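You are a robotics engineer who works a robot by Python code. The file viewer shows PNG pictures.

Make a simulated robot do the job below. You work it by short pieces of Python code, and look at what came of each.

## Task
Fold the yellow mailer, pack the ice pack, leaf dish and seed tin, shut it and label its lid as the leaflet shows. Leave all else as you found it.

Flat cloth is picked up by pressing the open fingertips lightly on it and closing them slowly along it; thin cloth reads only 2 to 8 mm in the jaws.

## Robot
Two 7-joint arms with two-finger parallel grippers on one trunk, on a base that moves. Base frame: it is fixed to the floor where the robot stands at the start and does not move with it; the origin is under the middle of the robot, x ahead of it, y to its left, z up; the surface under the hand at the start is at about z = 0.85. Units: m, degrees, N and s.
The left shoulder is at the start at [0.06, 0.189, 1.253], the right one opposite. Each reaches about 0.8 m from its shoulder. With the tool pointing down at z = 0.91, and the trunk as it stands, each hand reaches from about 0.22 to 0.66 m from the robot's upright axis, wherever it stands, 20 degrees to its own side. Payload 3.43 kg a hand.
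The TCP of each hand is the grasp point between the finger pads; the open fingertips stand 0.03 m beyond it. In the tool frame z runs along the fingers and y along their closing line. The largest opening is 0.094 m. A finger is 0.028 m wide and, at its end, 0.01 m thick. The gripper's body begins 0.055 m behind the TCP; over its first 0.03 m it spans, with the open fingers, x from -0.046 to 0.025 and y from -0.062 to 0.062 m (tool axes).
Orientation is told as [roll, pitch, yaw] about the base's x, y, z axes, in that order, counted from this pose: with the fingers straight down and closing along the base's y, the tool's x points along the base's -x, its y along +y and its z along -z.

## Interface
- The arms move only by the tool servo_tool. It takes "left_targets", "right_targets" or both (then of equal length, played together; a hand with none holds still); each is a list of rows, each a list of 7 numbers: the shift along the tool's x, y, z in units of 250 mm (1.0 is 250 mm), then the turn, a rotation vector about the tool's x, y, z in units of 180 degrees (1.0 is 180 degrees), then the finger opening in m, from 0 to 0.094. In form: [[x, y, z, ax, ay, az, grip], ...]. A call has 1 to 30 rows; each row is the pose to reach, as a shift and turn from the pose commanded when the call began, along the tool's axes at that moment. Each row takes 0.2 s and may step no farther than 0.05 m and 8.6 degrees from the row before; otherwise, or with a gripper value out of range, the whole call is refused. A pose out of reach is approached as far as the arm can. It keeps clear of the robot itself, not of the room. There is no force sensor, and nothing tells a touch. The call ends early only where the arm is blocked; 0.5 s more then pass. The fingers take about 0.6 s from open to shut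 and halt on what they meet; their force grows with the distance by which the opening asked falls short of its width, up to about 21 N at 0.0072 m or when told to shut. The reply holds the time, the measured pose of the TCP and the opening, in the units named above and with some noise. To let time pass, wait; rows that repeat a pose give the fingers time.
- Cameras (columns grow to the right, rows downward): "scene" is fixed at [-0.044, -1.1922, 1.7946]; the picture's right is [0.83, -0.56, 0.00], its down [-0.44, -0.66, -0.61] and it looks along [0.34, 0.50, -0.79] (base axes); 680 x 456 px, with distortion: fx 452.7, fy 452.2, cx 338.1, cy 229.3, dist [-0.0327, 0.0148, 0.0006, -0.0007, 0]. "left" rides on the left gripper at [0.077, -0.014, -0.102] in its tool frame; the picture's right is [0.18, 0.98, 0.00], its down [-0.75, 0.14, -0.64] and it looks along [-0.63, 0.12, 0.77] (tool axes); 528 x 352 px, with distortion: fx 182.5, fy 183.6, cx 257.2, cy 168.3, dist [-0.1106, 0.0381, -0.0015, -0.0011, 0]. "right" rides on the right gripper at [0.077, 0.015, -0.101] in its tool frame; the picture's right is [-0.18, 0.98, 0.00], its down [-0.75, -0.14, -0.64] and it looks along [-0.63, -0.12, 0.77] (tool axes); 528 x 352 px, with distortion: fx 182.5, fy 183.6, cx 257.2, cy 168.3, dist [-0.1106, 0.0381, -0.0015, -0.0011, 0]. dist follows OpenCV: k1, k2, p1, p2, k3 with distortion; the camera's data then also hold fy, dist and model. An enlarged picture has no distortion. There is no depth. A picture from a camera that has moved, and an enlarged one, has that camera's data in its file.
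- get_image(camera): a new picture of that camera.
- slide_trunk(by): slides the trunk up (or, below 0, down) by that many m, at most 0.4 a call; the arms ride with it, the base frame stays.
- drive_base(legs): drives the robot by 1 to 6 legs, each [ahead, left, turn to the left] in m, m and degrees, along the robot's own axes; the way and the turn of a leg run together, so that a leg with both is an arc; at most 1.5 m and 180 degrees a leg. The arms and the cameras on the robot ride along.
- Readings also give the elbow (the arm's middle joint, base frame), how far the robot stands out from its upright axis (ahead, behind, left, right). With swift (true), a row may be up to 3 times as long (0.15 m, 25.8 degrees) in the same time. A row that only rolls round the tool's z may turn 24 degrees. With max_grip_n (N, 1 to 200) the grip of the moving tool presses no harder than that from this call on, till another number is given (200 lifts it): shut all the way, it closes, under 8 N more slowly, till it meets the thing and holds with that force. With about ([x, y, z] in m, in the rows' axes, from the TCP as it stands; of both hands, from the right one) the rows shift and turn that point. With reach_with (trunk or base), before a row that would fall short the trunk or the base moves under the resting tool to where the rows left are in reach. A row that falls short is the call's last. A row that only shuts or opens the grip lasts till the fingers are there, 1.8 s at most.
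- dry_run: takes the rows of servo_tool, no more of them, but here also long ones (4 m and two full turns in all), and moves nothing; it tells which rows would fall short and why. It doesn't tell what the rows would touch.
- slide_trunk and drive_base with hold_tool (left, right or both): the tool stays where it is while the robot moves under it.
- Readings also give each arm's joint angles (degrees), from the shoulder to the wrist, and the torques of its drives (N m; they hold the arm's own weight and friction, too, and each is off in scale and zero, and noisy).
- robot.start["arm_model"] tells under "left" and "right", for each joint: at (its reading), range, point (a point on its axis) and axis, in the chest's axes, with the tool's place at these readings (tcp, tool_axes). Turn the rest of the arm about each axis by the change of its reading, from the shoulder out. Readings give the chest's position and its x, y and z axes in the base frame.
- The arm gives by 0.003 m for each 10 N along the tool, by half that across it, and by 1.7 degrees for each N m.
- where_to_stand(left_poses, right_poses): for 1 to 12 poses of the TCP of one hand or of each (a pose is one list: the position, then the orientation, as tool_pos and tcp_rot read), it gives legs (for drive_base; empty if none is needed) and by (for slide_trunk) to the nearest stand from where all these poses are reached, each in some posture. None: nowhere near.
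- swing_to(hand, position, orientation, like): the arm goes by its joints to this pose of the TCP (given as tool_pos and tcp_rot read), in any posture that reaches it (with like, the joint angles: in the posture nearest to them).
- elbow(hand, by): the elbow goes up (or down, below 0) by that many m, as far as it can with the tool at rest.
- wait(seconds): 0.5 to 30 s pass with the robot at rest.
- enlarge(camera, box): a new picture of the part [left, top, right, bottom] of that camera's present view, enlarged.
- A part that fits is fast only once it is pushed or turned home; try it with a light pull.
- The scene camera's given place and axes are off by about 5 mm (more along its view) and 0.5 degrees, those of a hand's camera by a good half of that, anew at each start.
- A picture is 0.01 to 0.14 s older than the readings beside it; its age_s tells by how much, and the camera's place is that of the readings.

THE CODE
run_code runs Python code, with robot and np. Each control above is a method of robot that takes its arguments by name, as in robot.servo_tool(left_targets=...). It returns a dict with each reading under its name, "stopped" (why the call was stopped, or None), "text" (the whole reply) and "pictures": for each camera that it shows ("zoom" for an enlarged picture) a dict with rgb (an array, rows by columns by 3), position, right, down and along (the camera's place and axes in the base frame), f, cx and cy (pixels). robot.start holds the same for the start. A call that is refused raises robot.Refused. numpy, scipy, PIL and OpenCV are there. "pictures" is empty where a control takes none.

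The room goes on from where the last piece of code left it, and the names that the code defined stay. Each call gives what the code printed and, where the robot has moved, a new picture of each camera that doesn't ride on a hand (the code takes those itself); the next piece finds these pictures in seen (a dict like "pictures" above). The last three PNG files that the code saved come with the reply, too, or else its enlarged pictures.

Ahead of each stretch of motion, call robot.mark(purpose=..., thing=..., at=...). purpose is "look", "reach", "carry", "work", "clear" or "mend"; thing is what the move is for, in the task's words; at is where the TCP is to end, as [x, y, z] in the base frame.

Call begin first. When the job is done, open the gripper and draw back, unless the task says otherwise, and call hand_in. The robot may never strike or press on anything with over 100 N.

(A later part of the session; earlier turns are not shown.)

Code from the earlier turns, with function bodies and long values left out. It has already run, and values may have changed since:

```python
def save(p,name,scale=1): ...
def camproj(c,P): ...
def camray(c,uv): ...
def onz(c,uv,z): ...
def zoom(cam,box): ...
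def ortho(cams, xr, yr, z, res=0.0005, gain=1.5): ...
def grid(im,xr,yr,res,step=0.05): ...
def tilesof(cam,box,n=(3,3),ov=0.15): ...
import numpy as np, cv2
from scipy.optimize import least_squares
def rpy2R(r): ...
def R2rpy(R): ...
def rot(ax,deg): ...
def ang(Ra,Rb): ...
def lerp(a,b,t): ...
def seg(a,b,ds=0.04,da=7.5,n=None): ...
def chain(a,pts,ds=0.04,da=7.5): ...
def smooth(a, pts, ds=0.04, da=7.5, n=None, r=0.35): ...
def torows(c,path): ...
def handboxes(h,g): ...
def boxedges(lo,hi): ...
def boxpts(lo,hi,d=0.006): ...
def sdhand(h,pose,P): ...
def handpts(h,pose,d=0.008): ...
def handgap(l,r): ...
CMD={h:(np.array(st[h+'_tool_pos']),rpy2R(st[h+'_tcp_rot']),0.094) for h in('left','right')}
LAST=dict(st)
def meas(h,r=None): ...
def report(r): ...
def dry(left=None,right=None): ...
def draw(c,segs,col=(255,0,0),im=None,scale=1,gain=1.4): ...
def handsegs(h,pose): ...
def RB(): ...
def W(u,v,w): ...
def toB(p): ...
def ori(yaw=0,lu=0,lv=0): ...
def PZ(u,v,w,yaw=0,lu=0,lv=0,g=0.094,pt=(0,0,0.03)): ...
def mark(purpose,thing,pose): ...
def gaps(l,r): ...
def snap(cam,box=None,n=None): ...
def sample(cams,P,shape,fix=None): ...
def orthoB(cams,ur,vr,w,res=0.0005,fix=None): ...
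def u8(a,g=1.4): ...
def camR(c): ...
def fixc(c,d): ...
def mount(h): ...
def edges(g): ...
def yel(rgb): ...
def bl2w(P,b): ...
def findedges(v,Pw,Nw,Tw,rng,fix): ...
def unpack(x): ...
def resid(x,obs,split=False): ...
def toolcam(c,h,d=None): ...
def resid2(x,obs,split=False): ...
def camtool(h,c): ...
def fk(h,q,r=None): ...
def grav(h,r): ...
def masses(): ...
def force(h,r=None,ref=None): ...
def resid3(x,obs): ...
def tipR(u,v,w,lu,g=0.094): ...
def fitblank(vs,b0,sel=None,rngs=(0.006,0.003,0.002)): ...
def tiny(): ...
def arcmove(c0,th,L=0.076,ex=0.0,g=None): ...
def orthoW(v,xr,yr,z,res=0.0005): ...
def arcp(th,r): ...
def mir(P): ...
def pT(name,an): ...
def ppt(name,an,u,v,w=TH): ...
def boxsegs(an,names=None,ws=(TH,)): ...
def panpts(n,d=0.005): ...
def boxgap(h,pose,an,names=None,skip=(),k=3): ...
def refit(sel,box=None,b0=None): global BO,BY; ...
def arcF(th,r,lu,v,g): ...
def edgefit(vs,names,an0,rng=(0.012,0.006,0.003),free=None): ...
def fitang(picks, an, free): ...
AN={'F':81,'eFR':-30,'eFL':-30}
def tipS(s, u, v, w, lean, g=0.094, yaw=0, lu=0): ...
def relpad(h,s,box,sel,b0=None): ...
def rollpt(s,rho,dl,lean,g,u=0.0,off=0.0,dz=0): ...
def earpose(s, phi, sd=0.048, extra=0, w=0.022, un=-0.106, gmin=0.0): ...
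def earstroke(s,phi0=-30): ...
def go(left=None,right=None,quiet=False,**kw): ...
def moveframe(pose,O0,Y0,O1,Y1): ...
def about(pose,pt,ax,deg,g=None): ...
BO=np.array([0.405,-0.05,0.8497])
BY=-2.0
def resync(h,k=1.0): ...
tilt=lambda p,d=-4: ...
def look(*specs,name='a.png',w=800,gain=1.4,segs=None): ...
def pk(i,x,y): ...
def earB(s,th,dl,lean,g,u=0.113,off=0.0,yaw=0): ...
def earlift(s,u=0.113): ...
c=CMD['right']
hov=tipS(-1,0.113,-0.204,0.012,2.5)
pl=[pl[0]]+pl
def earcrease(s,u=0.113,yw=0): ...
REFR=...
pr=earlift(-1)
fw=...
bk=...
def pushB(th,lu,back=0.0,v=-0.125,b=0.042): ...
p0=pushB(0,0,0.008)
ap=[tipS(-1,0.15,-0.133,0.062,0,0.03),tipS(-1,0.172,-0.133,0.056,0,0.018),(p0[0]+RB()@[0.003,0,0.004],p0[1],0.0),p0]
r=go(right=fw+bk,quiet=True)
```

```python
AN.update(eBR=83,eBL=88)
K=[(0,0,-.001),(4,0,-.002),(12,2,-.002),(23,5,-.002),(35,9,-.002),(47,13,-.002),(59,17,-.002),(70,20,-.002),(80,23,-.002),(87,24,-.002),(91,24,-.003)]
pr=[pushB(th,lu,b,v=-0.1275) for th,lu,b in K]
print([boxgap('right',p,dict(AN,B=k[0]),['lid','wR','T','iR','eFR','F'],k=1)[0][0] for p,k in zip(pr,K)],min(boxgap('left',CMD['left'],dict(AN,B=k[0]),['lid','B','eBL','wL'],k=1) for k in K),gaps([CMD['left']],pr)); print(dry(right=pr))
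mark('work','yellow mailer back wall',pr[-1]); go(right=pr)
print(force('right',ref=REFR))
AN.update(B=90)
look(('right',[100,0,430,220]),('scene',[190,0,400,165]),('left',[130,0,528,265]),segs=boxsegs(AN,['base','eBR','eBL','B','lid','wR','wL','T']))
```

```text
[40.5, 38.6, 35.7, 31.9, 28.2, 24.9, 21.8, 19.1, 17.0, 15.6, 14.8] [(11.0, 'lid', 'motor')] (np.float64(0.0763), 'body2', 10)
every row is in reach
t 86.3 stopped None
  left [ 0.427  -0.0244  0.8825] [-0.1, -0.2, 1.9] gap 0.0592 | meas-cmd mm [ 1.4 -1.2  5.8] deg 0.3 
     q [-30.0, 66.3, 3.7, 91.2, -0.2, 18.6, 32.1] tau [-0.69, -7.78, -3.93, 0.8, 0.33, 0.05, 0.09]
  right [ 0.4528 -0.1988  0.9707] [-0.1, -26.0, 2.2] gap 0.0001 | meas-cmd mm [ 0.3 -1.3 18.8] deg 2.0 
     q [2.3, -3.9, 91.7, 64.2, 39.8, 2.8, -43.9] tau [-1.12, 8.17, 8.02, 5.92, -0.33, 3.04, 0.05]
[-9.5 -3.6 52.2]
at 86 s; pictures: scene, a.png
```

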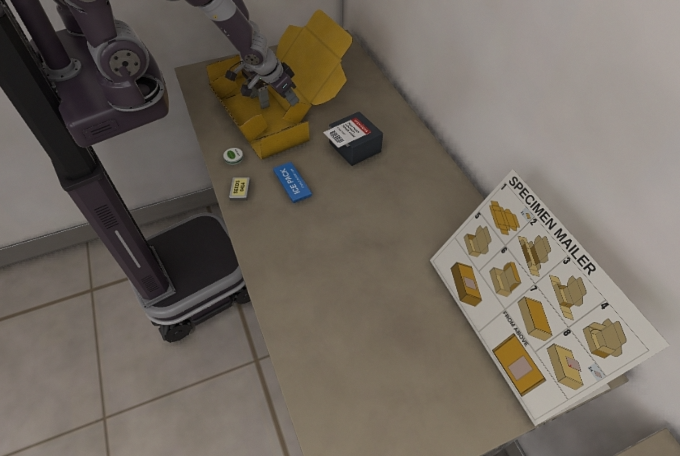

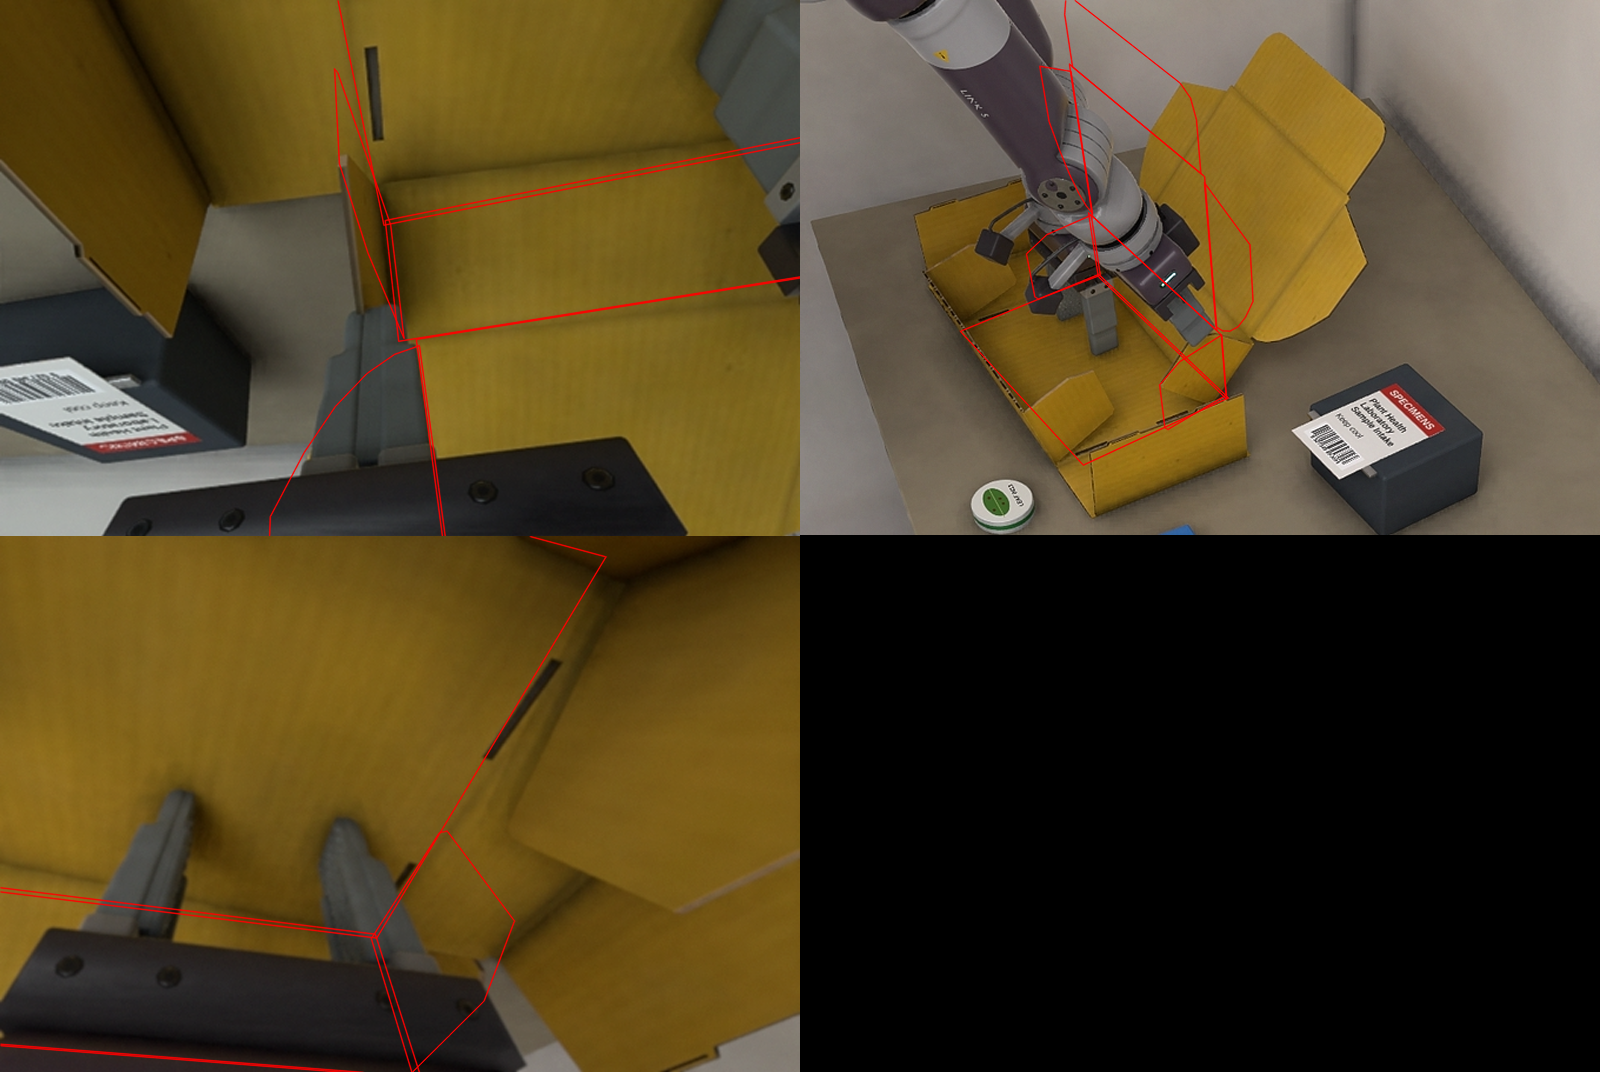

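```python
look(('scene',[215,75,335,155]),('scene',[260,5,380,115]),('right',[200,40,350,140]),('left',[130,0,528,265]))
```

```text
at 86 s; pictures: a.png
```

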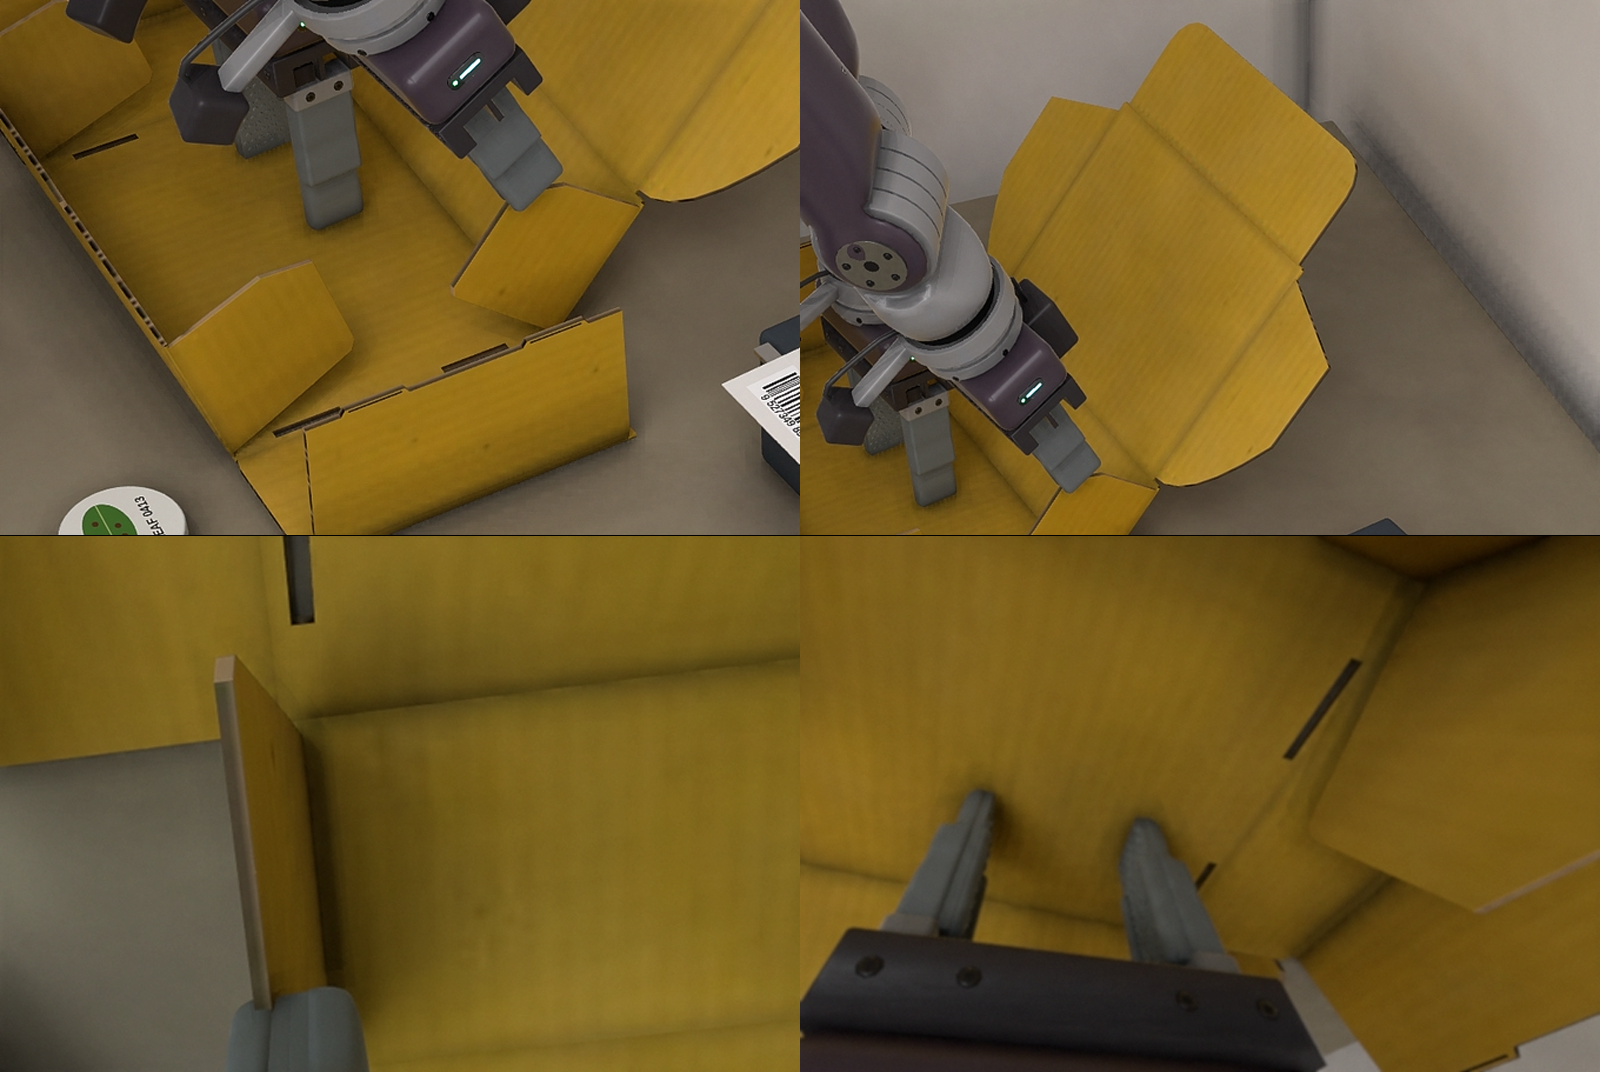

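```python
def fitall(picks,free,frame=True):
    global BO,BY
    def f(x):
        A=dict(AN); A.update(zip(free,x[3:])); O=np.array([x[0],x[1],BO[2]]) if frame else BO; R=rot('z',x[2] if frame else BY)
        return np.concatenate([(camproj(c,O+R@ppt(n,A,*p))[0]-np.array(px))/c['f']*np.linalg.norm(O-c['position'])*1000 for c,px,n,p in picks]+[(x[3:]-np.array([AN.get(k,0) for k in free]))*0.005])
    s=least_squares(f,[BO[0],BO[1],BY]+[AN.get(k,0) for k in free],loss='soft_l1',x_scale=[.001,.001,.3]+[1]*len(free))
    if frame: BO=np.array([s.x[0],s.x[1],BO[2]]); BY=s.x[2]
    AN.update({k:round(float(v),1) for k,v in zip(free,s.x[3:])}); print('frame',BO.round(4),round(BY,2),{k:AN[k] for k in free},'res mm',np.round(s.fun[:2*len(picks)],1))
AN.update(B=60,lid=-15)
fitall([pk(0,75,157)+('base',(-.060,.119,.003)),pk(0,135,136)+('base',(-.0263,.119,.003)),pk(0,275,434)+('base',(-.060,-.119,.003)),pk(0,444,368)+('base',(.0263,-.119,.003)),pk(0,634,434)+('oR',(.0825,-.2028,.003)),
 pk(0,566,185)+('eBR',(.1527,-.174,.0015)),pk(0,454,287)+('eBR',(.0885,-.1994,.0015)),pk(0,641,206)+('B',(.157,-.1235,.0015)),pk(1,1299,270)+('lid',(.3175,-.1155,.003)),pk(1,1127,103)+('lid',(.3175,.1155,.003)),
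 pk(1,1328,367)+('wR',(.287,-.182,.003)),pk(1,1052,97)+('wL',(.287,.182,.003)),pk(1,1200,23)+('T',(.3883,.09,.003)),
 pk(0,258,277)+('eFR',(-.1527,-.174,.0015)),pk(0,310,262)+('eFR',(-.140,-.1994,.0015)),pk(0,167,347)+('F',(-.158,-.1235,.0015))],['B','lid','eBR','F','eFR','T','wR','wL'])
m=meas('right'); print('tip near corner',toB(m[0]+m[1]@[0.014,0,.03]),'far',toB(m[0]+m[1]@[-0.014,0,.03]),'ear chamfer',ppt('eBR',AN,.1527,-.174,.0015),ppt('eBR',AN,.140,-.1994,.0015),'L',toB(meas('left')[0]))
print(boxgap('right',m,AN))
look(('scene',[215,75,335,155]),('scene',[260,5,380,115]),segs=boxsegs(AN,['base','eBR','eBL','B','lid','wR','wL','T']))
```

```text
frame [ 0.3974 -0.0676  0.8497] -2.86 {'B': 47.1, 'lid': -2.1, 'eBR': 82.6, 'F': 75.4, 'eFR': 103.4, 'T': 4.2, 'wR': 1.2, 'wL': 0.7} res mm [-1.1 -0.3  0.2 -0.5 -0.6  0.1 -0.7  0.9  0.4 -0.9  0.3 -0.1 -0.8  0.6
  0.6  0.3  3.   0.8 -1.7 -0.6  0.1 -0.2  0.2 -0.2  0.5 -1.1 -0.2  0.7
 -0.  -0.2  0.3 -0. ]
tip near corner [ 0.06245155 -0.12827065  0.08789902] far [ 0.08751974 -0.12605141  0.10017342] ear chamfer [ 0.09271522 -0.12913297  0.08805592] [ 0.06561845 -0.13240438  0.09589893] L [0.02741422 0.04462743 0.0328    ]
[(-4.1, 'eBR', 'f-t'), (61.7, 'B', 'f-t'), (61.8, 'wR', 'f-t')]
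at 86 s; pictures: a.png
```

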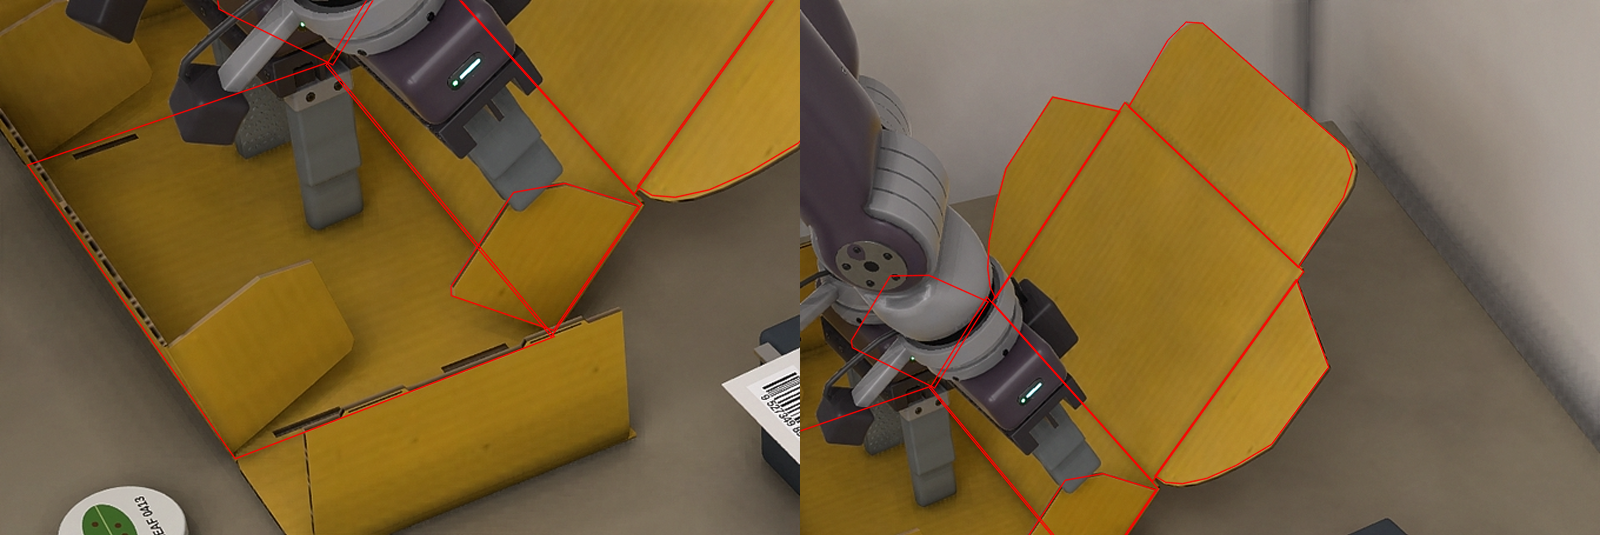

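```python
yw=R2rpy(CMD['right'][1])[2]-BY
def cornerB(th,lu,pen):
    p=ppt('eBR',dict(AN,B=th),.140,-.1994,.0015); R=ori(yw,lu); P=PZ(p[0],-0.1285,p[2],yaw=yw,lu=lu,g=0.0,pt=(0.009,0,0.03-pen)); return P
K=[(48,24,.0045),(52,19,.0035),(59,14,.003),(67,13,.003),(75,16,.003),(82,21,.003),(88,25,.003),(91,27,.003)]
pr=[cornerB(*k) for k in K]
print(toB(m[0]),[toB(p[0]).round(3).tolist() for p in pr]); print(dry(right=pr))
mark('mend','yellow mailer back wall',pr[-1]); go(right=pr)
print(force('right',ref=REFR))
AN.update(B=90)
look(('scene',[215,75,335,155]),('scene',[200,0,360,115]),('right',[130,0,430,200]),('left',[130,0,528,265]),segs=boxsegs(AN,['base','eBR','eBL','B','lid','wR','wL','T']))
```

```text
[ 0.06188115 -0.12826858  0.121     ] [[0.062, -0.128, 0.123], [0.057, -0.128, 0.122], [0.049, -0.128, 0.119], [0.037, -0.128, 0.113], [0.025, -0.128, 0.106], [0.013, -0.128, 0.098], [0.005, -0.128, 0.09], [0.0, -0.128, 0.086]]
every row is in reach
STOPPED t: 87.2
left_tool_pos: [0.4264, -0.0254, 0.8848]
left_tcp_rot: [-0.2, 0.0, 1.9]
left_finger_gap: 0.0591
left_joint angles: [-30.0, 65.6, 3.9, 92.0, 0.7, 18.4, 31.3]
left_joint torques: [0.8, -14.07, -9.32, -1.9, 0.14, -0.05, 0.05]
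left_elbow: [0.325, 0.0334, 1.3337]
right_tool_pos: [0.4528, -0.1991, 0.9715]
right_tcp_rot: [-0.8, -24.8, 1.9]
right_finger_gap: 0.0001
right_joint angles: [1.7, -1.2, 85.3, 70.3, 38.1, 1.0, -41.4]
right_joint torques: [0.52, -7.91, -9.75, -3.34, -0.38, -0.61, -0.17]
right_elbow: [0.2189, -0.1925, 1.3852]
right joints allow a turn about the tool's z of: [340.0, -330.0]
trunk travel left (down, up): [-0.818, 0.172]
robot x, y, heading: [-0.0023, -0.0011, 0.1]
stands out: [0.48, 0.23, 0.277, 0.257]
chest position: [0.0001, -0.0009, 1.2458]
chest axes: [[1.0, 0.0001, -0.0005], [-0.0001, 1.0, 0.0008], [0.0005, -0.0008, 1.0]]
stopped in row 2 (left hand): the arm was blocked; the commanded pose is now the measured one
t 87.2 stopped stopped in row 2 (left hand): the arm was blocked; the commanded pose is now the measured one
  left [ 0.4264 -0.0254  0.8848] [-0.2, 0.0, 1.9] gap 0.0591 | meas-cmd mm [-0.7 -0.4  0.3] deg 0.0 
     q [-30.0, 65.6, 3.9, 92.0, 0.7, 18.4, 31.3] tau [0.8, -14.07, -9.32, -1.9, 0.14, -0.05, 0.05]
  right [ 0.4528 -0.1991  0.9715] [-0.8, -24.8, 1.9] gap 0.0001 | meas-cmd mm [-0.5 -0.3  1.1] deg 0.0 
     q [1.7, -1.2, 85.3, 70.3, 38.1, 1.0, -41.4] tau [0.52, -7.91, -9.75, -3.34, -0.38, -0.61, -0.17]
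[-5.   0.6  7.5]
at 87 s; pictures: scene, a.png
```

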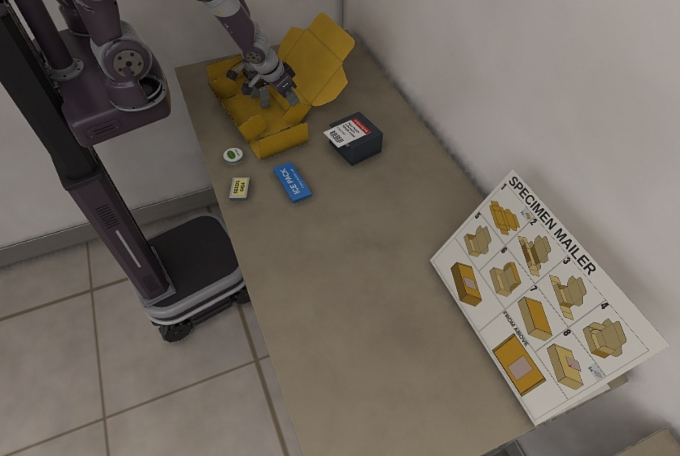

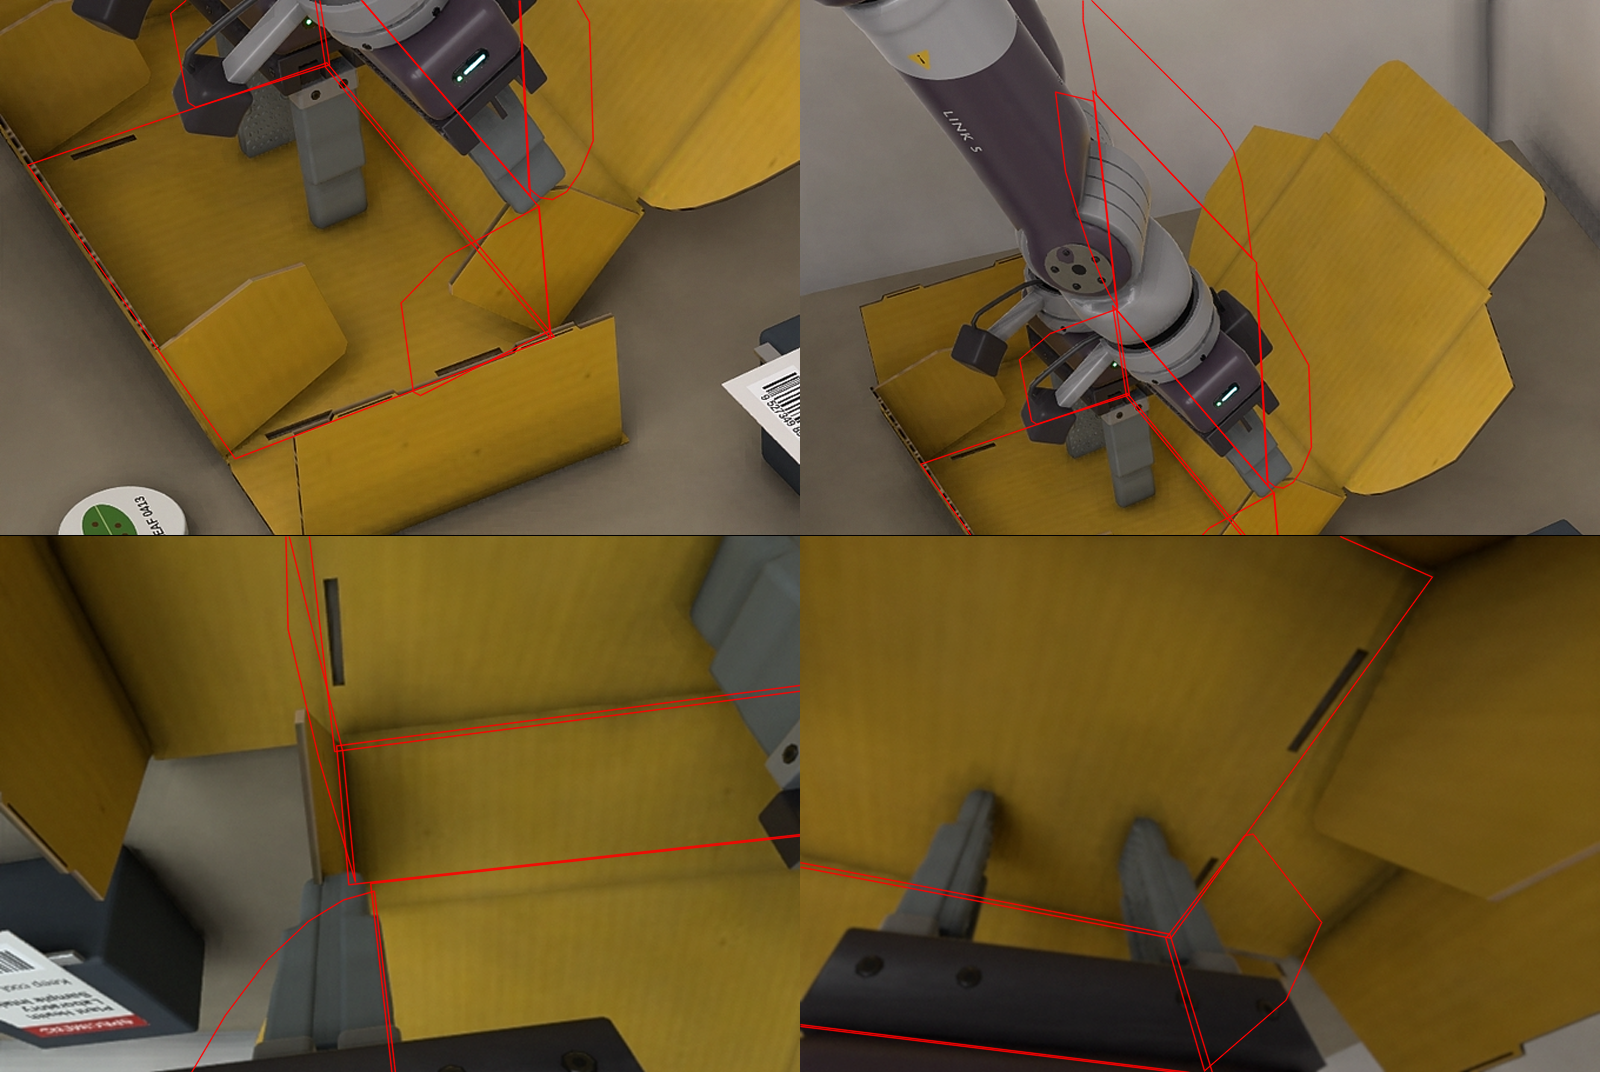

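```python
AN.update(B=45)
look(('scene',[215,75,335,155]),('scene',[200,0,360,115]))
fitall([pk(0,73,157)+('base',(-.060,.119,.003)),pk(0,133,138)+('base',(-.0263,.119,.003)),pk(0,267,437)+('base',(-.060,-.119,.003)),pk(0,437,373)+('base',(.0263,-.119,.003)),pk(0,627,440)+('oR',(.0825,-.2028,.003)),
 pk(0,566,187)+('eBR',(.1527,-.174,.0015)),pk(0,451,288)+('eBR',(.0885,-.1994,.0015)),pk(0,642,212)+('B',(.157,-.1235,.0015)),pk(1,1490,297)+('lid',(.3175,-.1155,.003)),pk(1,1328,133)+('lid',(.3175,.1155,.003))],['B','lid','eBR'])
m=CMD['right']; C=ppt('eBR',AN,.140,-.1994,.0015); print('corner in tool frame',((W(*C)-m[0])@m[1]).round(4),toB(CMD['left'][0])); tiny()
```

```text
frame [ 0.3954 -0.0683  0.8497] -3.63 {'B': 45.2, 'lid': -3.6, 'eBR': 82.7} res mm [-0.5 -0.1  1.1 -1.1 -0.2 -0.  -0.1  0.4  0.4 -0.9  0.4  0.8 -0.9 -0.1
 -0.2  1.   2.2 -0.5 -1.4  0.3]
corner in tool frame [ 0.0083 -0.0057  0.023 ] [0.02895649 0.04517537 0.03477983]
at 87 s; pictures: a.png, t.png
```

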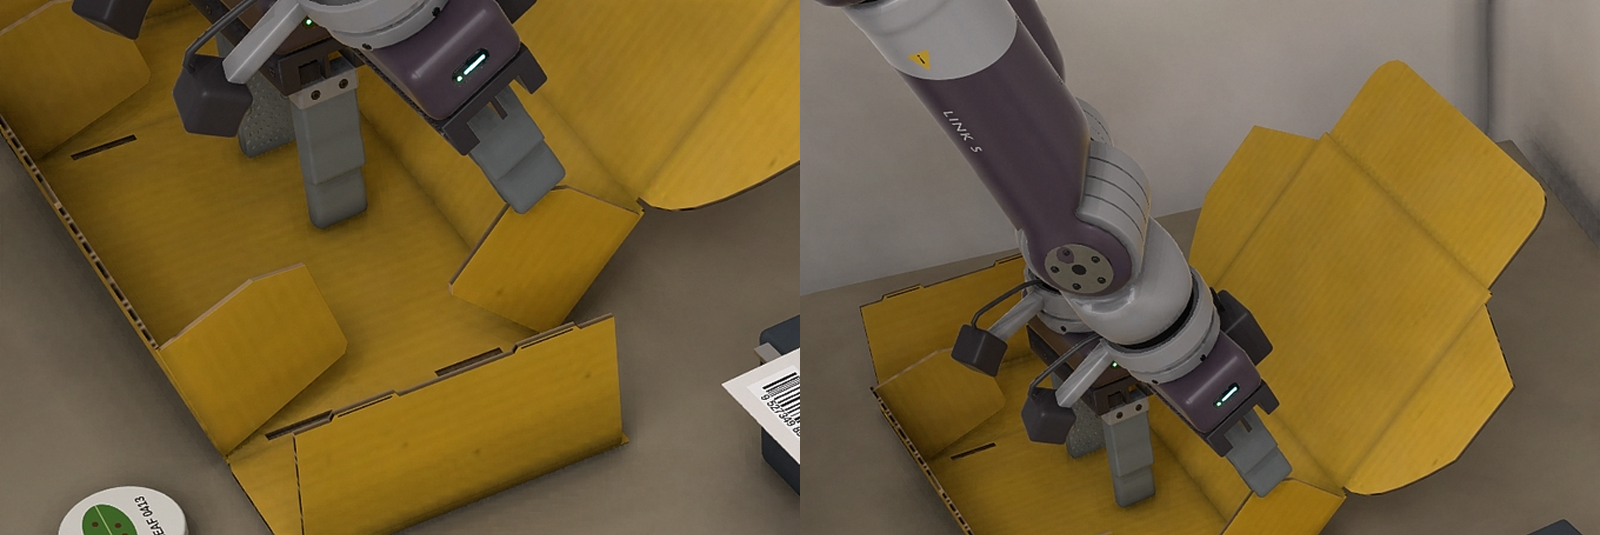

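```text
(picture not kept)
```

```python
sg=boxsegs(AN,['eBR'],ws=(0,0.003))+[s for s in handsegs('right',CMD['right'])[:12]]+handsegs('right',CMD['right'])[24:36]
look(('scene',[280,90,316,114]),('right',[205,100,295,160]),segs=sg)
look(('scene',[280,90,316,114]),('right',[205,100,295,160]),name='b.png')
```

```text
at 87 s; pictures: a.png, b.png
```

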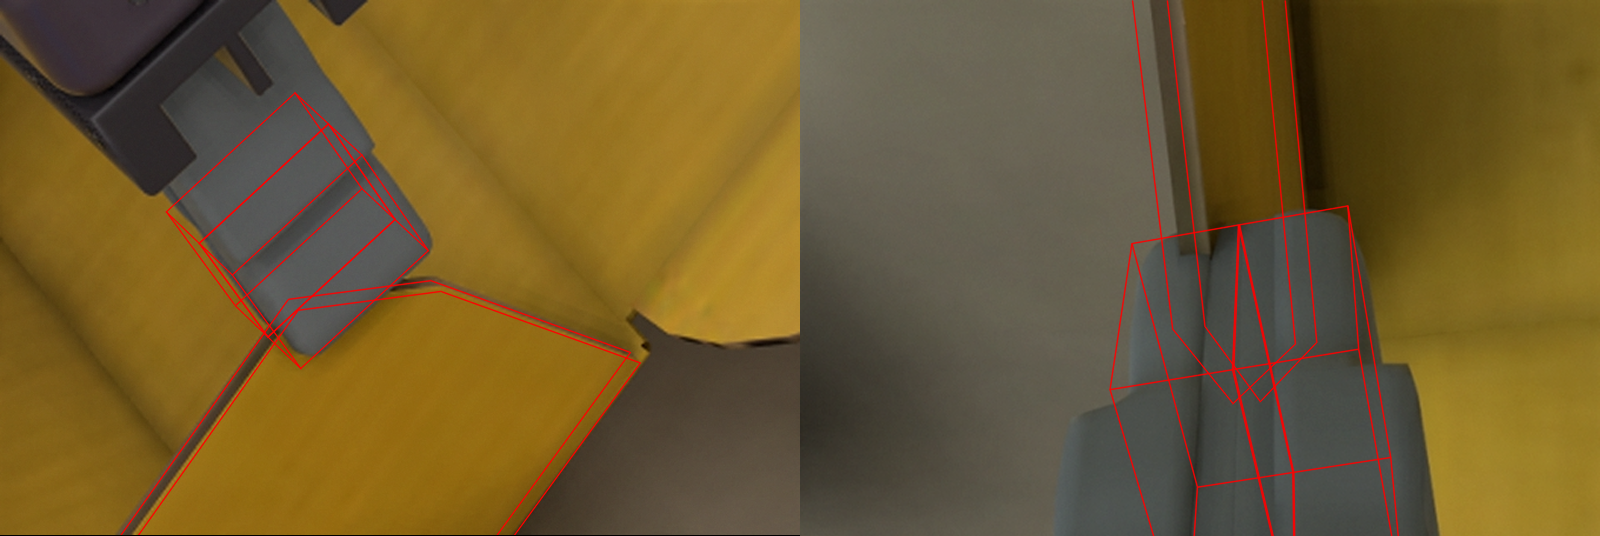

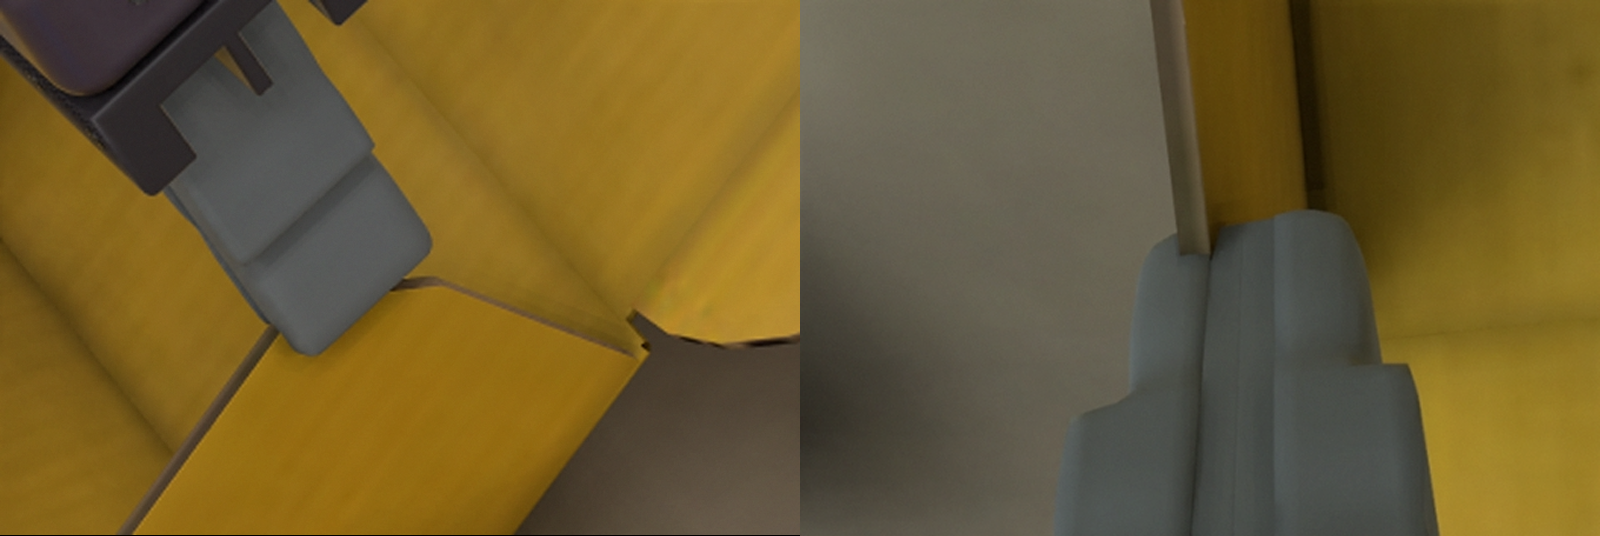

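```python
yw=R2rpy(CMD['right'][1])[2]-BY; ptc=(W(*C)-m[0])@m[1]
def cornerB(th,lu):
    p=ppt('eBR',dict(AN,B=th),.140,-.1994,.0015); Q=rot(RB()@[0,1,0],-(lu-25))
    R=Q@m[1]; return (W(*p)-R@ptc,R,0.0)
K=[(45.2,25),(48,25.5),(54,27),(62,28.5),(70,30),(78,32),(85,34),(89,35),(90.5,35)]
pr=[cornerB(*k) for k in K]
Lc=CMD['left']; Lp=(np.array([Lc[0][0]-0.001,Lc[0][1],0.8827-0.004]),Lc[1],0.059)
print([boxgap('right',p,dict(AN,B=k[0]),['lid','wR','iR','eFR','F'],k=1)[0][0] for p,k in zip(pr,K)],boxgap('left',Lp,dict(AN,B=90),['lid','B','eBL']),gaps([Lp],pr)); print(dry([Lp],pr))
mark('work','yellow mailer back wall',pr[-1]); go([Lp],pr)
print(force('right',ref=REFR))
AN.update(B=90,lid=0)
look(('scene',[215,75,335,155]),('scene',[200,0,360,115]),('right',[130,0,430,200]),('left',[130,0,528,265]),segs=boxsegs(AN,['base','eBR','eBL','B','lid','wR','wL','T']))
```

```text
[61.1, 60.4, 59.2, 56.5, 42.7, 28.9, 17.1, 11.1, 9.4] [(4.2, 'lid', 'motor'), (12.1, 'B', 'motor'), (26.8, 'eBL', 'body')] (np.float64(0.0718), 'body2', 6)
every row is in reach
t 89.8 stopped None
  left [ 0.4261 -0.0255  0.8846] [0.0, -0.1, 1.7] gap 0.0591 | meas-cmd mm [-0.  -0.5  5.9] deg 0.3 
     q [-30.1, 62.3, 12.5, 85.9, -0.1, 19.2, 32.0] tau [-0.14, -8.37, -4.58, 0.04, 0.24, -0.09, 0.2]
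  right [ 0.3854 -0.1963  0.9367] [-2.4, -37.3, 2.8] gap 0.0001 | meas-cmd mm [-0.4 -1.8  4.7] deg 2.6 
     q [0.9, -0.2, 91.7, 86.5, 0.3, -35.3, -3.2] tau [-1.65, -0.87, -2.09, 1.07, -0.63, 2.1, -0.21]
[-5.6 -5.2 26.3]
at 90 s; pictures: scene, a.png
```

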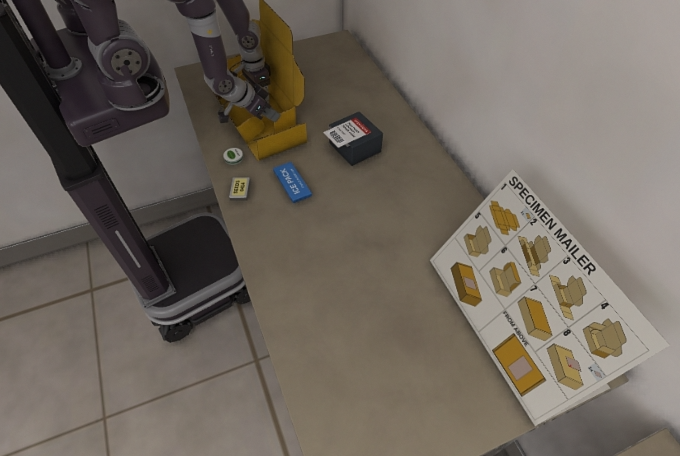

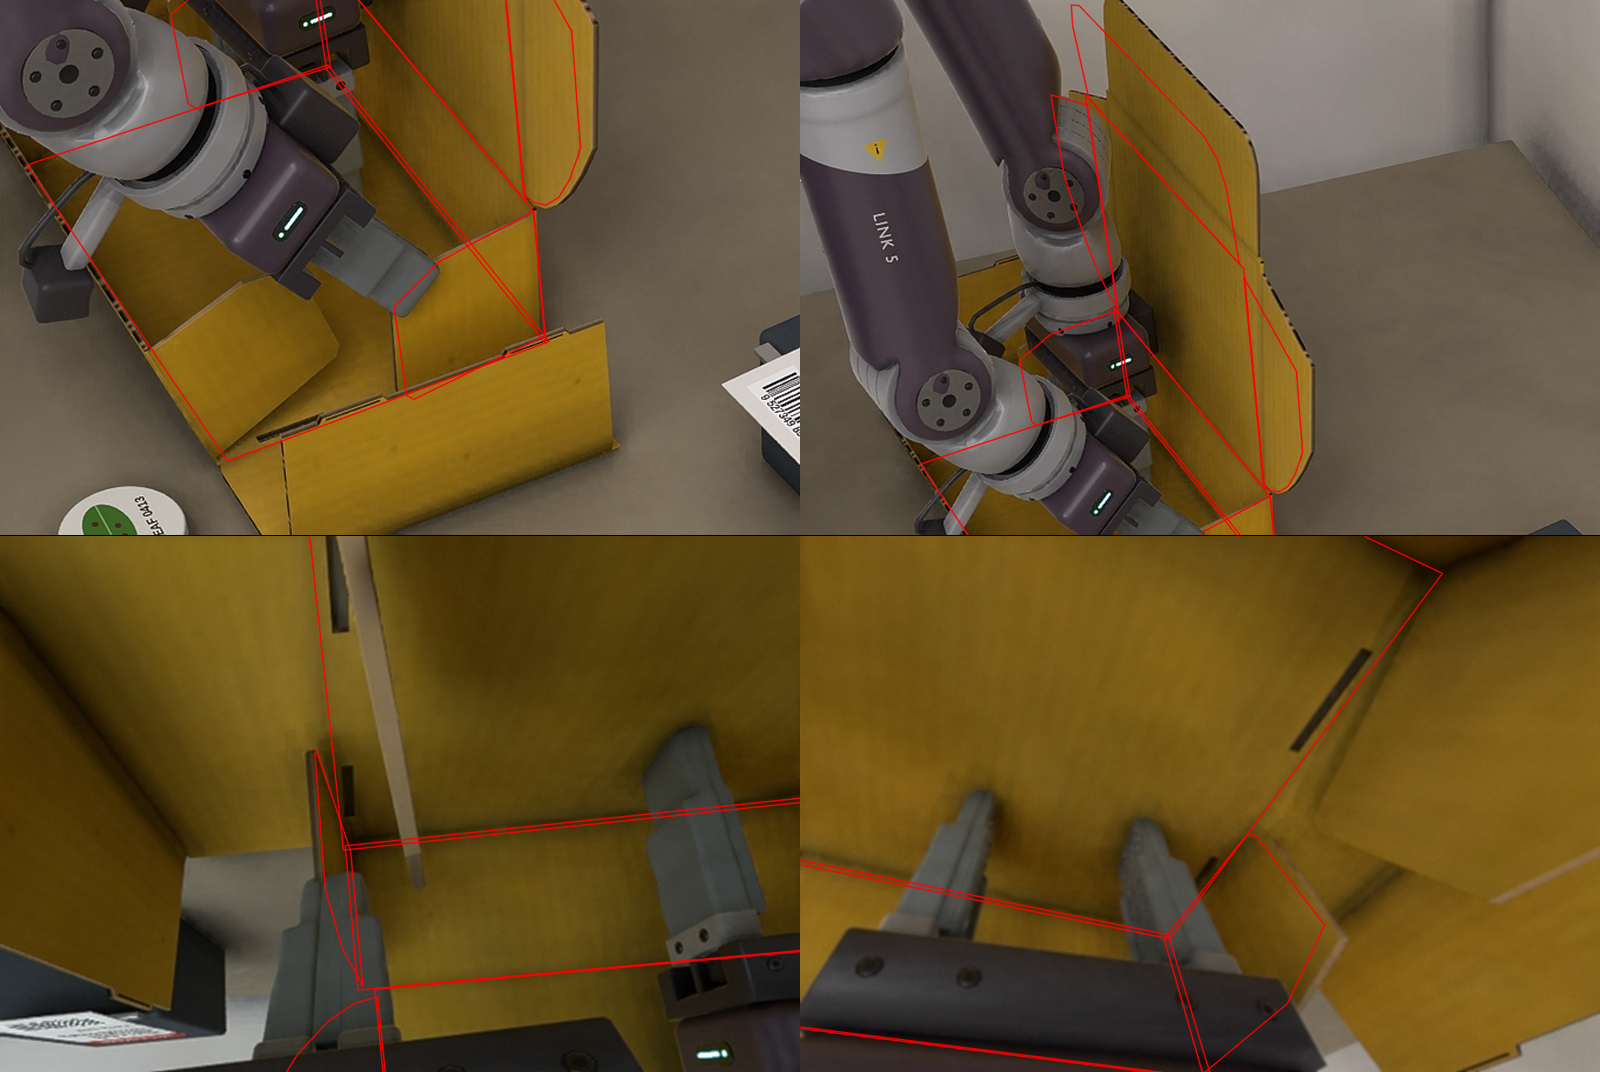

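```python
AN.update(B=89,lid=-4,eBL=83)
fitall([pk(0,259,439)+('base',(-.060,-.119,.003)),pk(0,617,446)+('oR',(.0825,-.2028,.003)),pk(0,535,211)+('B',(.157,-.1235,.0015)),pk(0,398,386)+('eBR',(.0885,-.1994,.0015)),
 pk(3,1295,749)+('base',(-.0263,.119,.003)),pk(3,1366,651)+('base',(-.060,.119,.003)),pk(3,1279,845)+('eBL',(.0885,.1994,.0015)),pk(3,1343,937)+('eBL',(.140,.1994,.0015)),
 pk(2,341,631)+('base',(-.0263,-.119,.003)),pk(2,347,766)+('base',(.0263,-.119,.003)),pk(1,1263,258)+('lid',(.3175,-.1155,.003)),pk(2,418,886)+('eFR',(-.140,-.1994,.0015)),pk(0,150,350)+('F',(-.158,-.1235,.0015)),pk(0,243,281)+('eFR',(-.1527,-.174,.0015))],['B','lid','eBR','eBL','F','eFR'])
print(toB(meas('left')[0]),ppt('eBL',AN,.13,.17,.0015),ppt('eBL',AN,.14,.1994,.0015),ppt('eFL',AN,-.14,.1994,.0015))
look(('left',[280,90,480,223]),('scene',[205,45,325,125]),segs=boxsegs(AN,['base','eBL','eFL','iL']))
```

```text
frame [ 0.3922 -0.0681  0.8497] -4.29 {'B': 87.0, 'lid': -1.8, 'eBR': 85.8, 'eBL': 84.0, 'F': 75.8, 'eFR': 102.0} res mm [-1.1  0.2  0.6 -1.3  0.4  1.3 -1.9  1.2 -0.7  1.3  1.  -0.5 -2.3 -1.4
  0.9  2.1  0.5  2.2  0.6  1.3  0.2  4.2  0.1 -0.4 -0.3  0.2  0.2  1.9]
[0.03058786 0.04497452 0.0349    ] [0.03733708 0.1274651  0.05190656] [0.00866156 0.13053824 0.0634231 ] [-0.02194591  0.12901992  0.07652404]
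at 90 s; pictures: a.png
```

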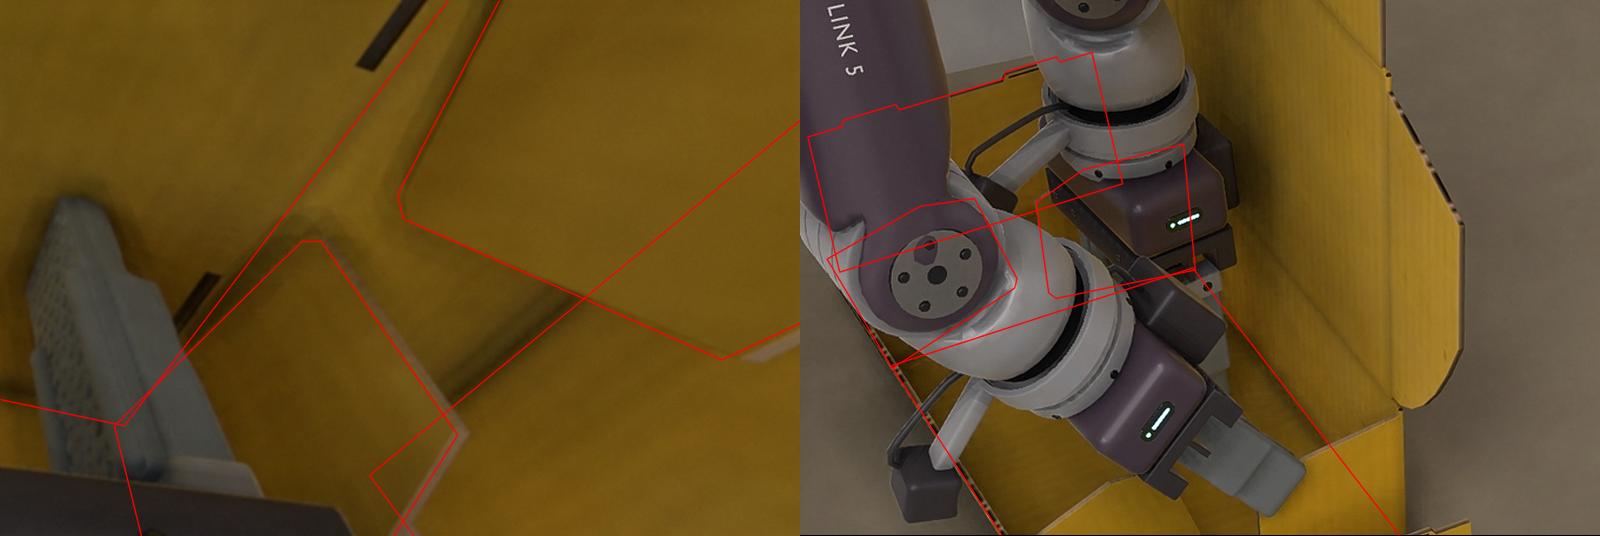

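```python
BO[2]=0.8515; AN.update(B=89)
c=CMD['left']; tgt=PZ(0.040,0.1245,0.034,lu=18,g=0.035)
pl=smooth(c,[PZ(0.027,0.047,0.105,lu=10,g=0.05),PZ(0.030,0.1245,0.11,lu=18,g=0.035),tgt],ds=0.03)
cl=PZ(0.040,0.1235,0.034,lu=18,g=0.0); dn=PZ(0.040,0.1235,0.031,lu=18,g=0.0)
print([boxgap('left',p,AN,['eBL','eFL','iL','lid','wL','F'],k=1)[0] for p in pl],gaps(pl,[CMD['right']])); print(dry(pl))
mark('reach','yellow mailer back left ear',tgt); r=go(pl+[cl,cl,cl,dn],max_grip_n=16)
look(('left',[130,0,430,200]),('scene',[190,30,340,130]),segs=boxsegs(AN,['base','eBL','eFL','iL']))
```

```text
[(5.8, 'lid', 'motor'), (12.6, 'lid', 'motor'), (19.4, 'lid', 'motor'), (26.9, 'lid', 'motor'), (33.4, 'lid', 'motor'), (34.6, 'eBL', 'f+t'), (27.0, 'eBL', 'f+t'), (11.6, 'eBL', 'f+t'), (11.0, 'eBL', 'f+t'), (10.8, 'eBL', 'f+b')] (np.float64(0.0713), 'body2', 1)
every row is in reach
t 93.1 stopped None
  left [0.4331 0.0529 0.9111] [0.0, -18.4, -4.3] gap 0.0067 | meas-cmd mm [1.  0.1 0.1] deg 0.4 
     q [-23.0, 20.3, 75.1, 64.5, -65.3, 6.4, 83.0] tau [0.31, -8.08, -7.51, -1.67, 0.03, 0.18, 0.14]
  right [ 0.3834 -0.1937  0.9355] [-2.3, -36.9, 2.5] gap 0.0001 | meas-cmd mm [-2.4  0.8  3.5] deg 2.2 
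     q [0.8, 0.2, 91.5, 86.3, 0.5, -34.8, -3.2] tau [-1.24, -3.3, -4.41, -0.34, -0.56, 1.14, -0.2]
at 93 s; pictures: scene, a.png
```

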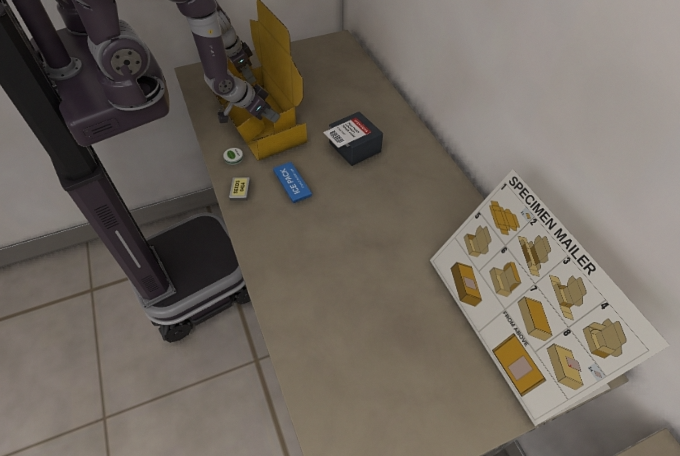

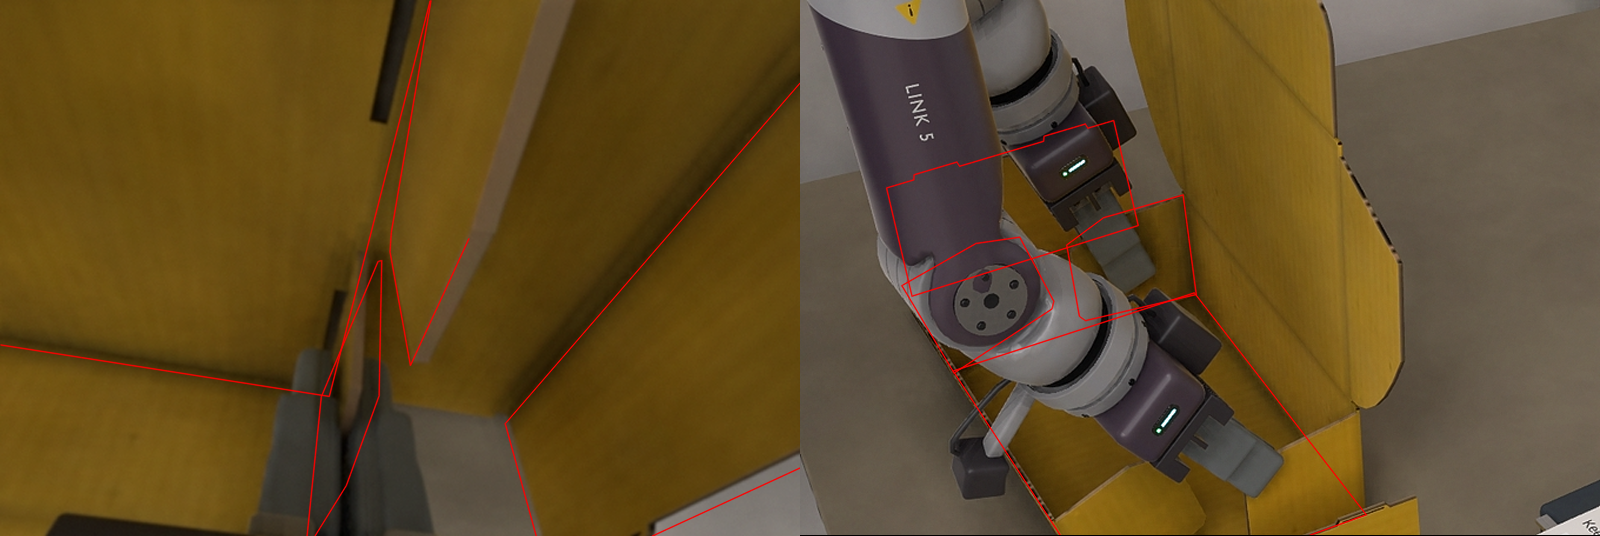

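```python
look(('left',[225,110,315,170]),('left',[235,140,295,180]),('scene',[240,62,280,89]),('scene',[262,100,302,127]),gain=2)
```

```text
at 93 s; pictures: a.png
```

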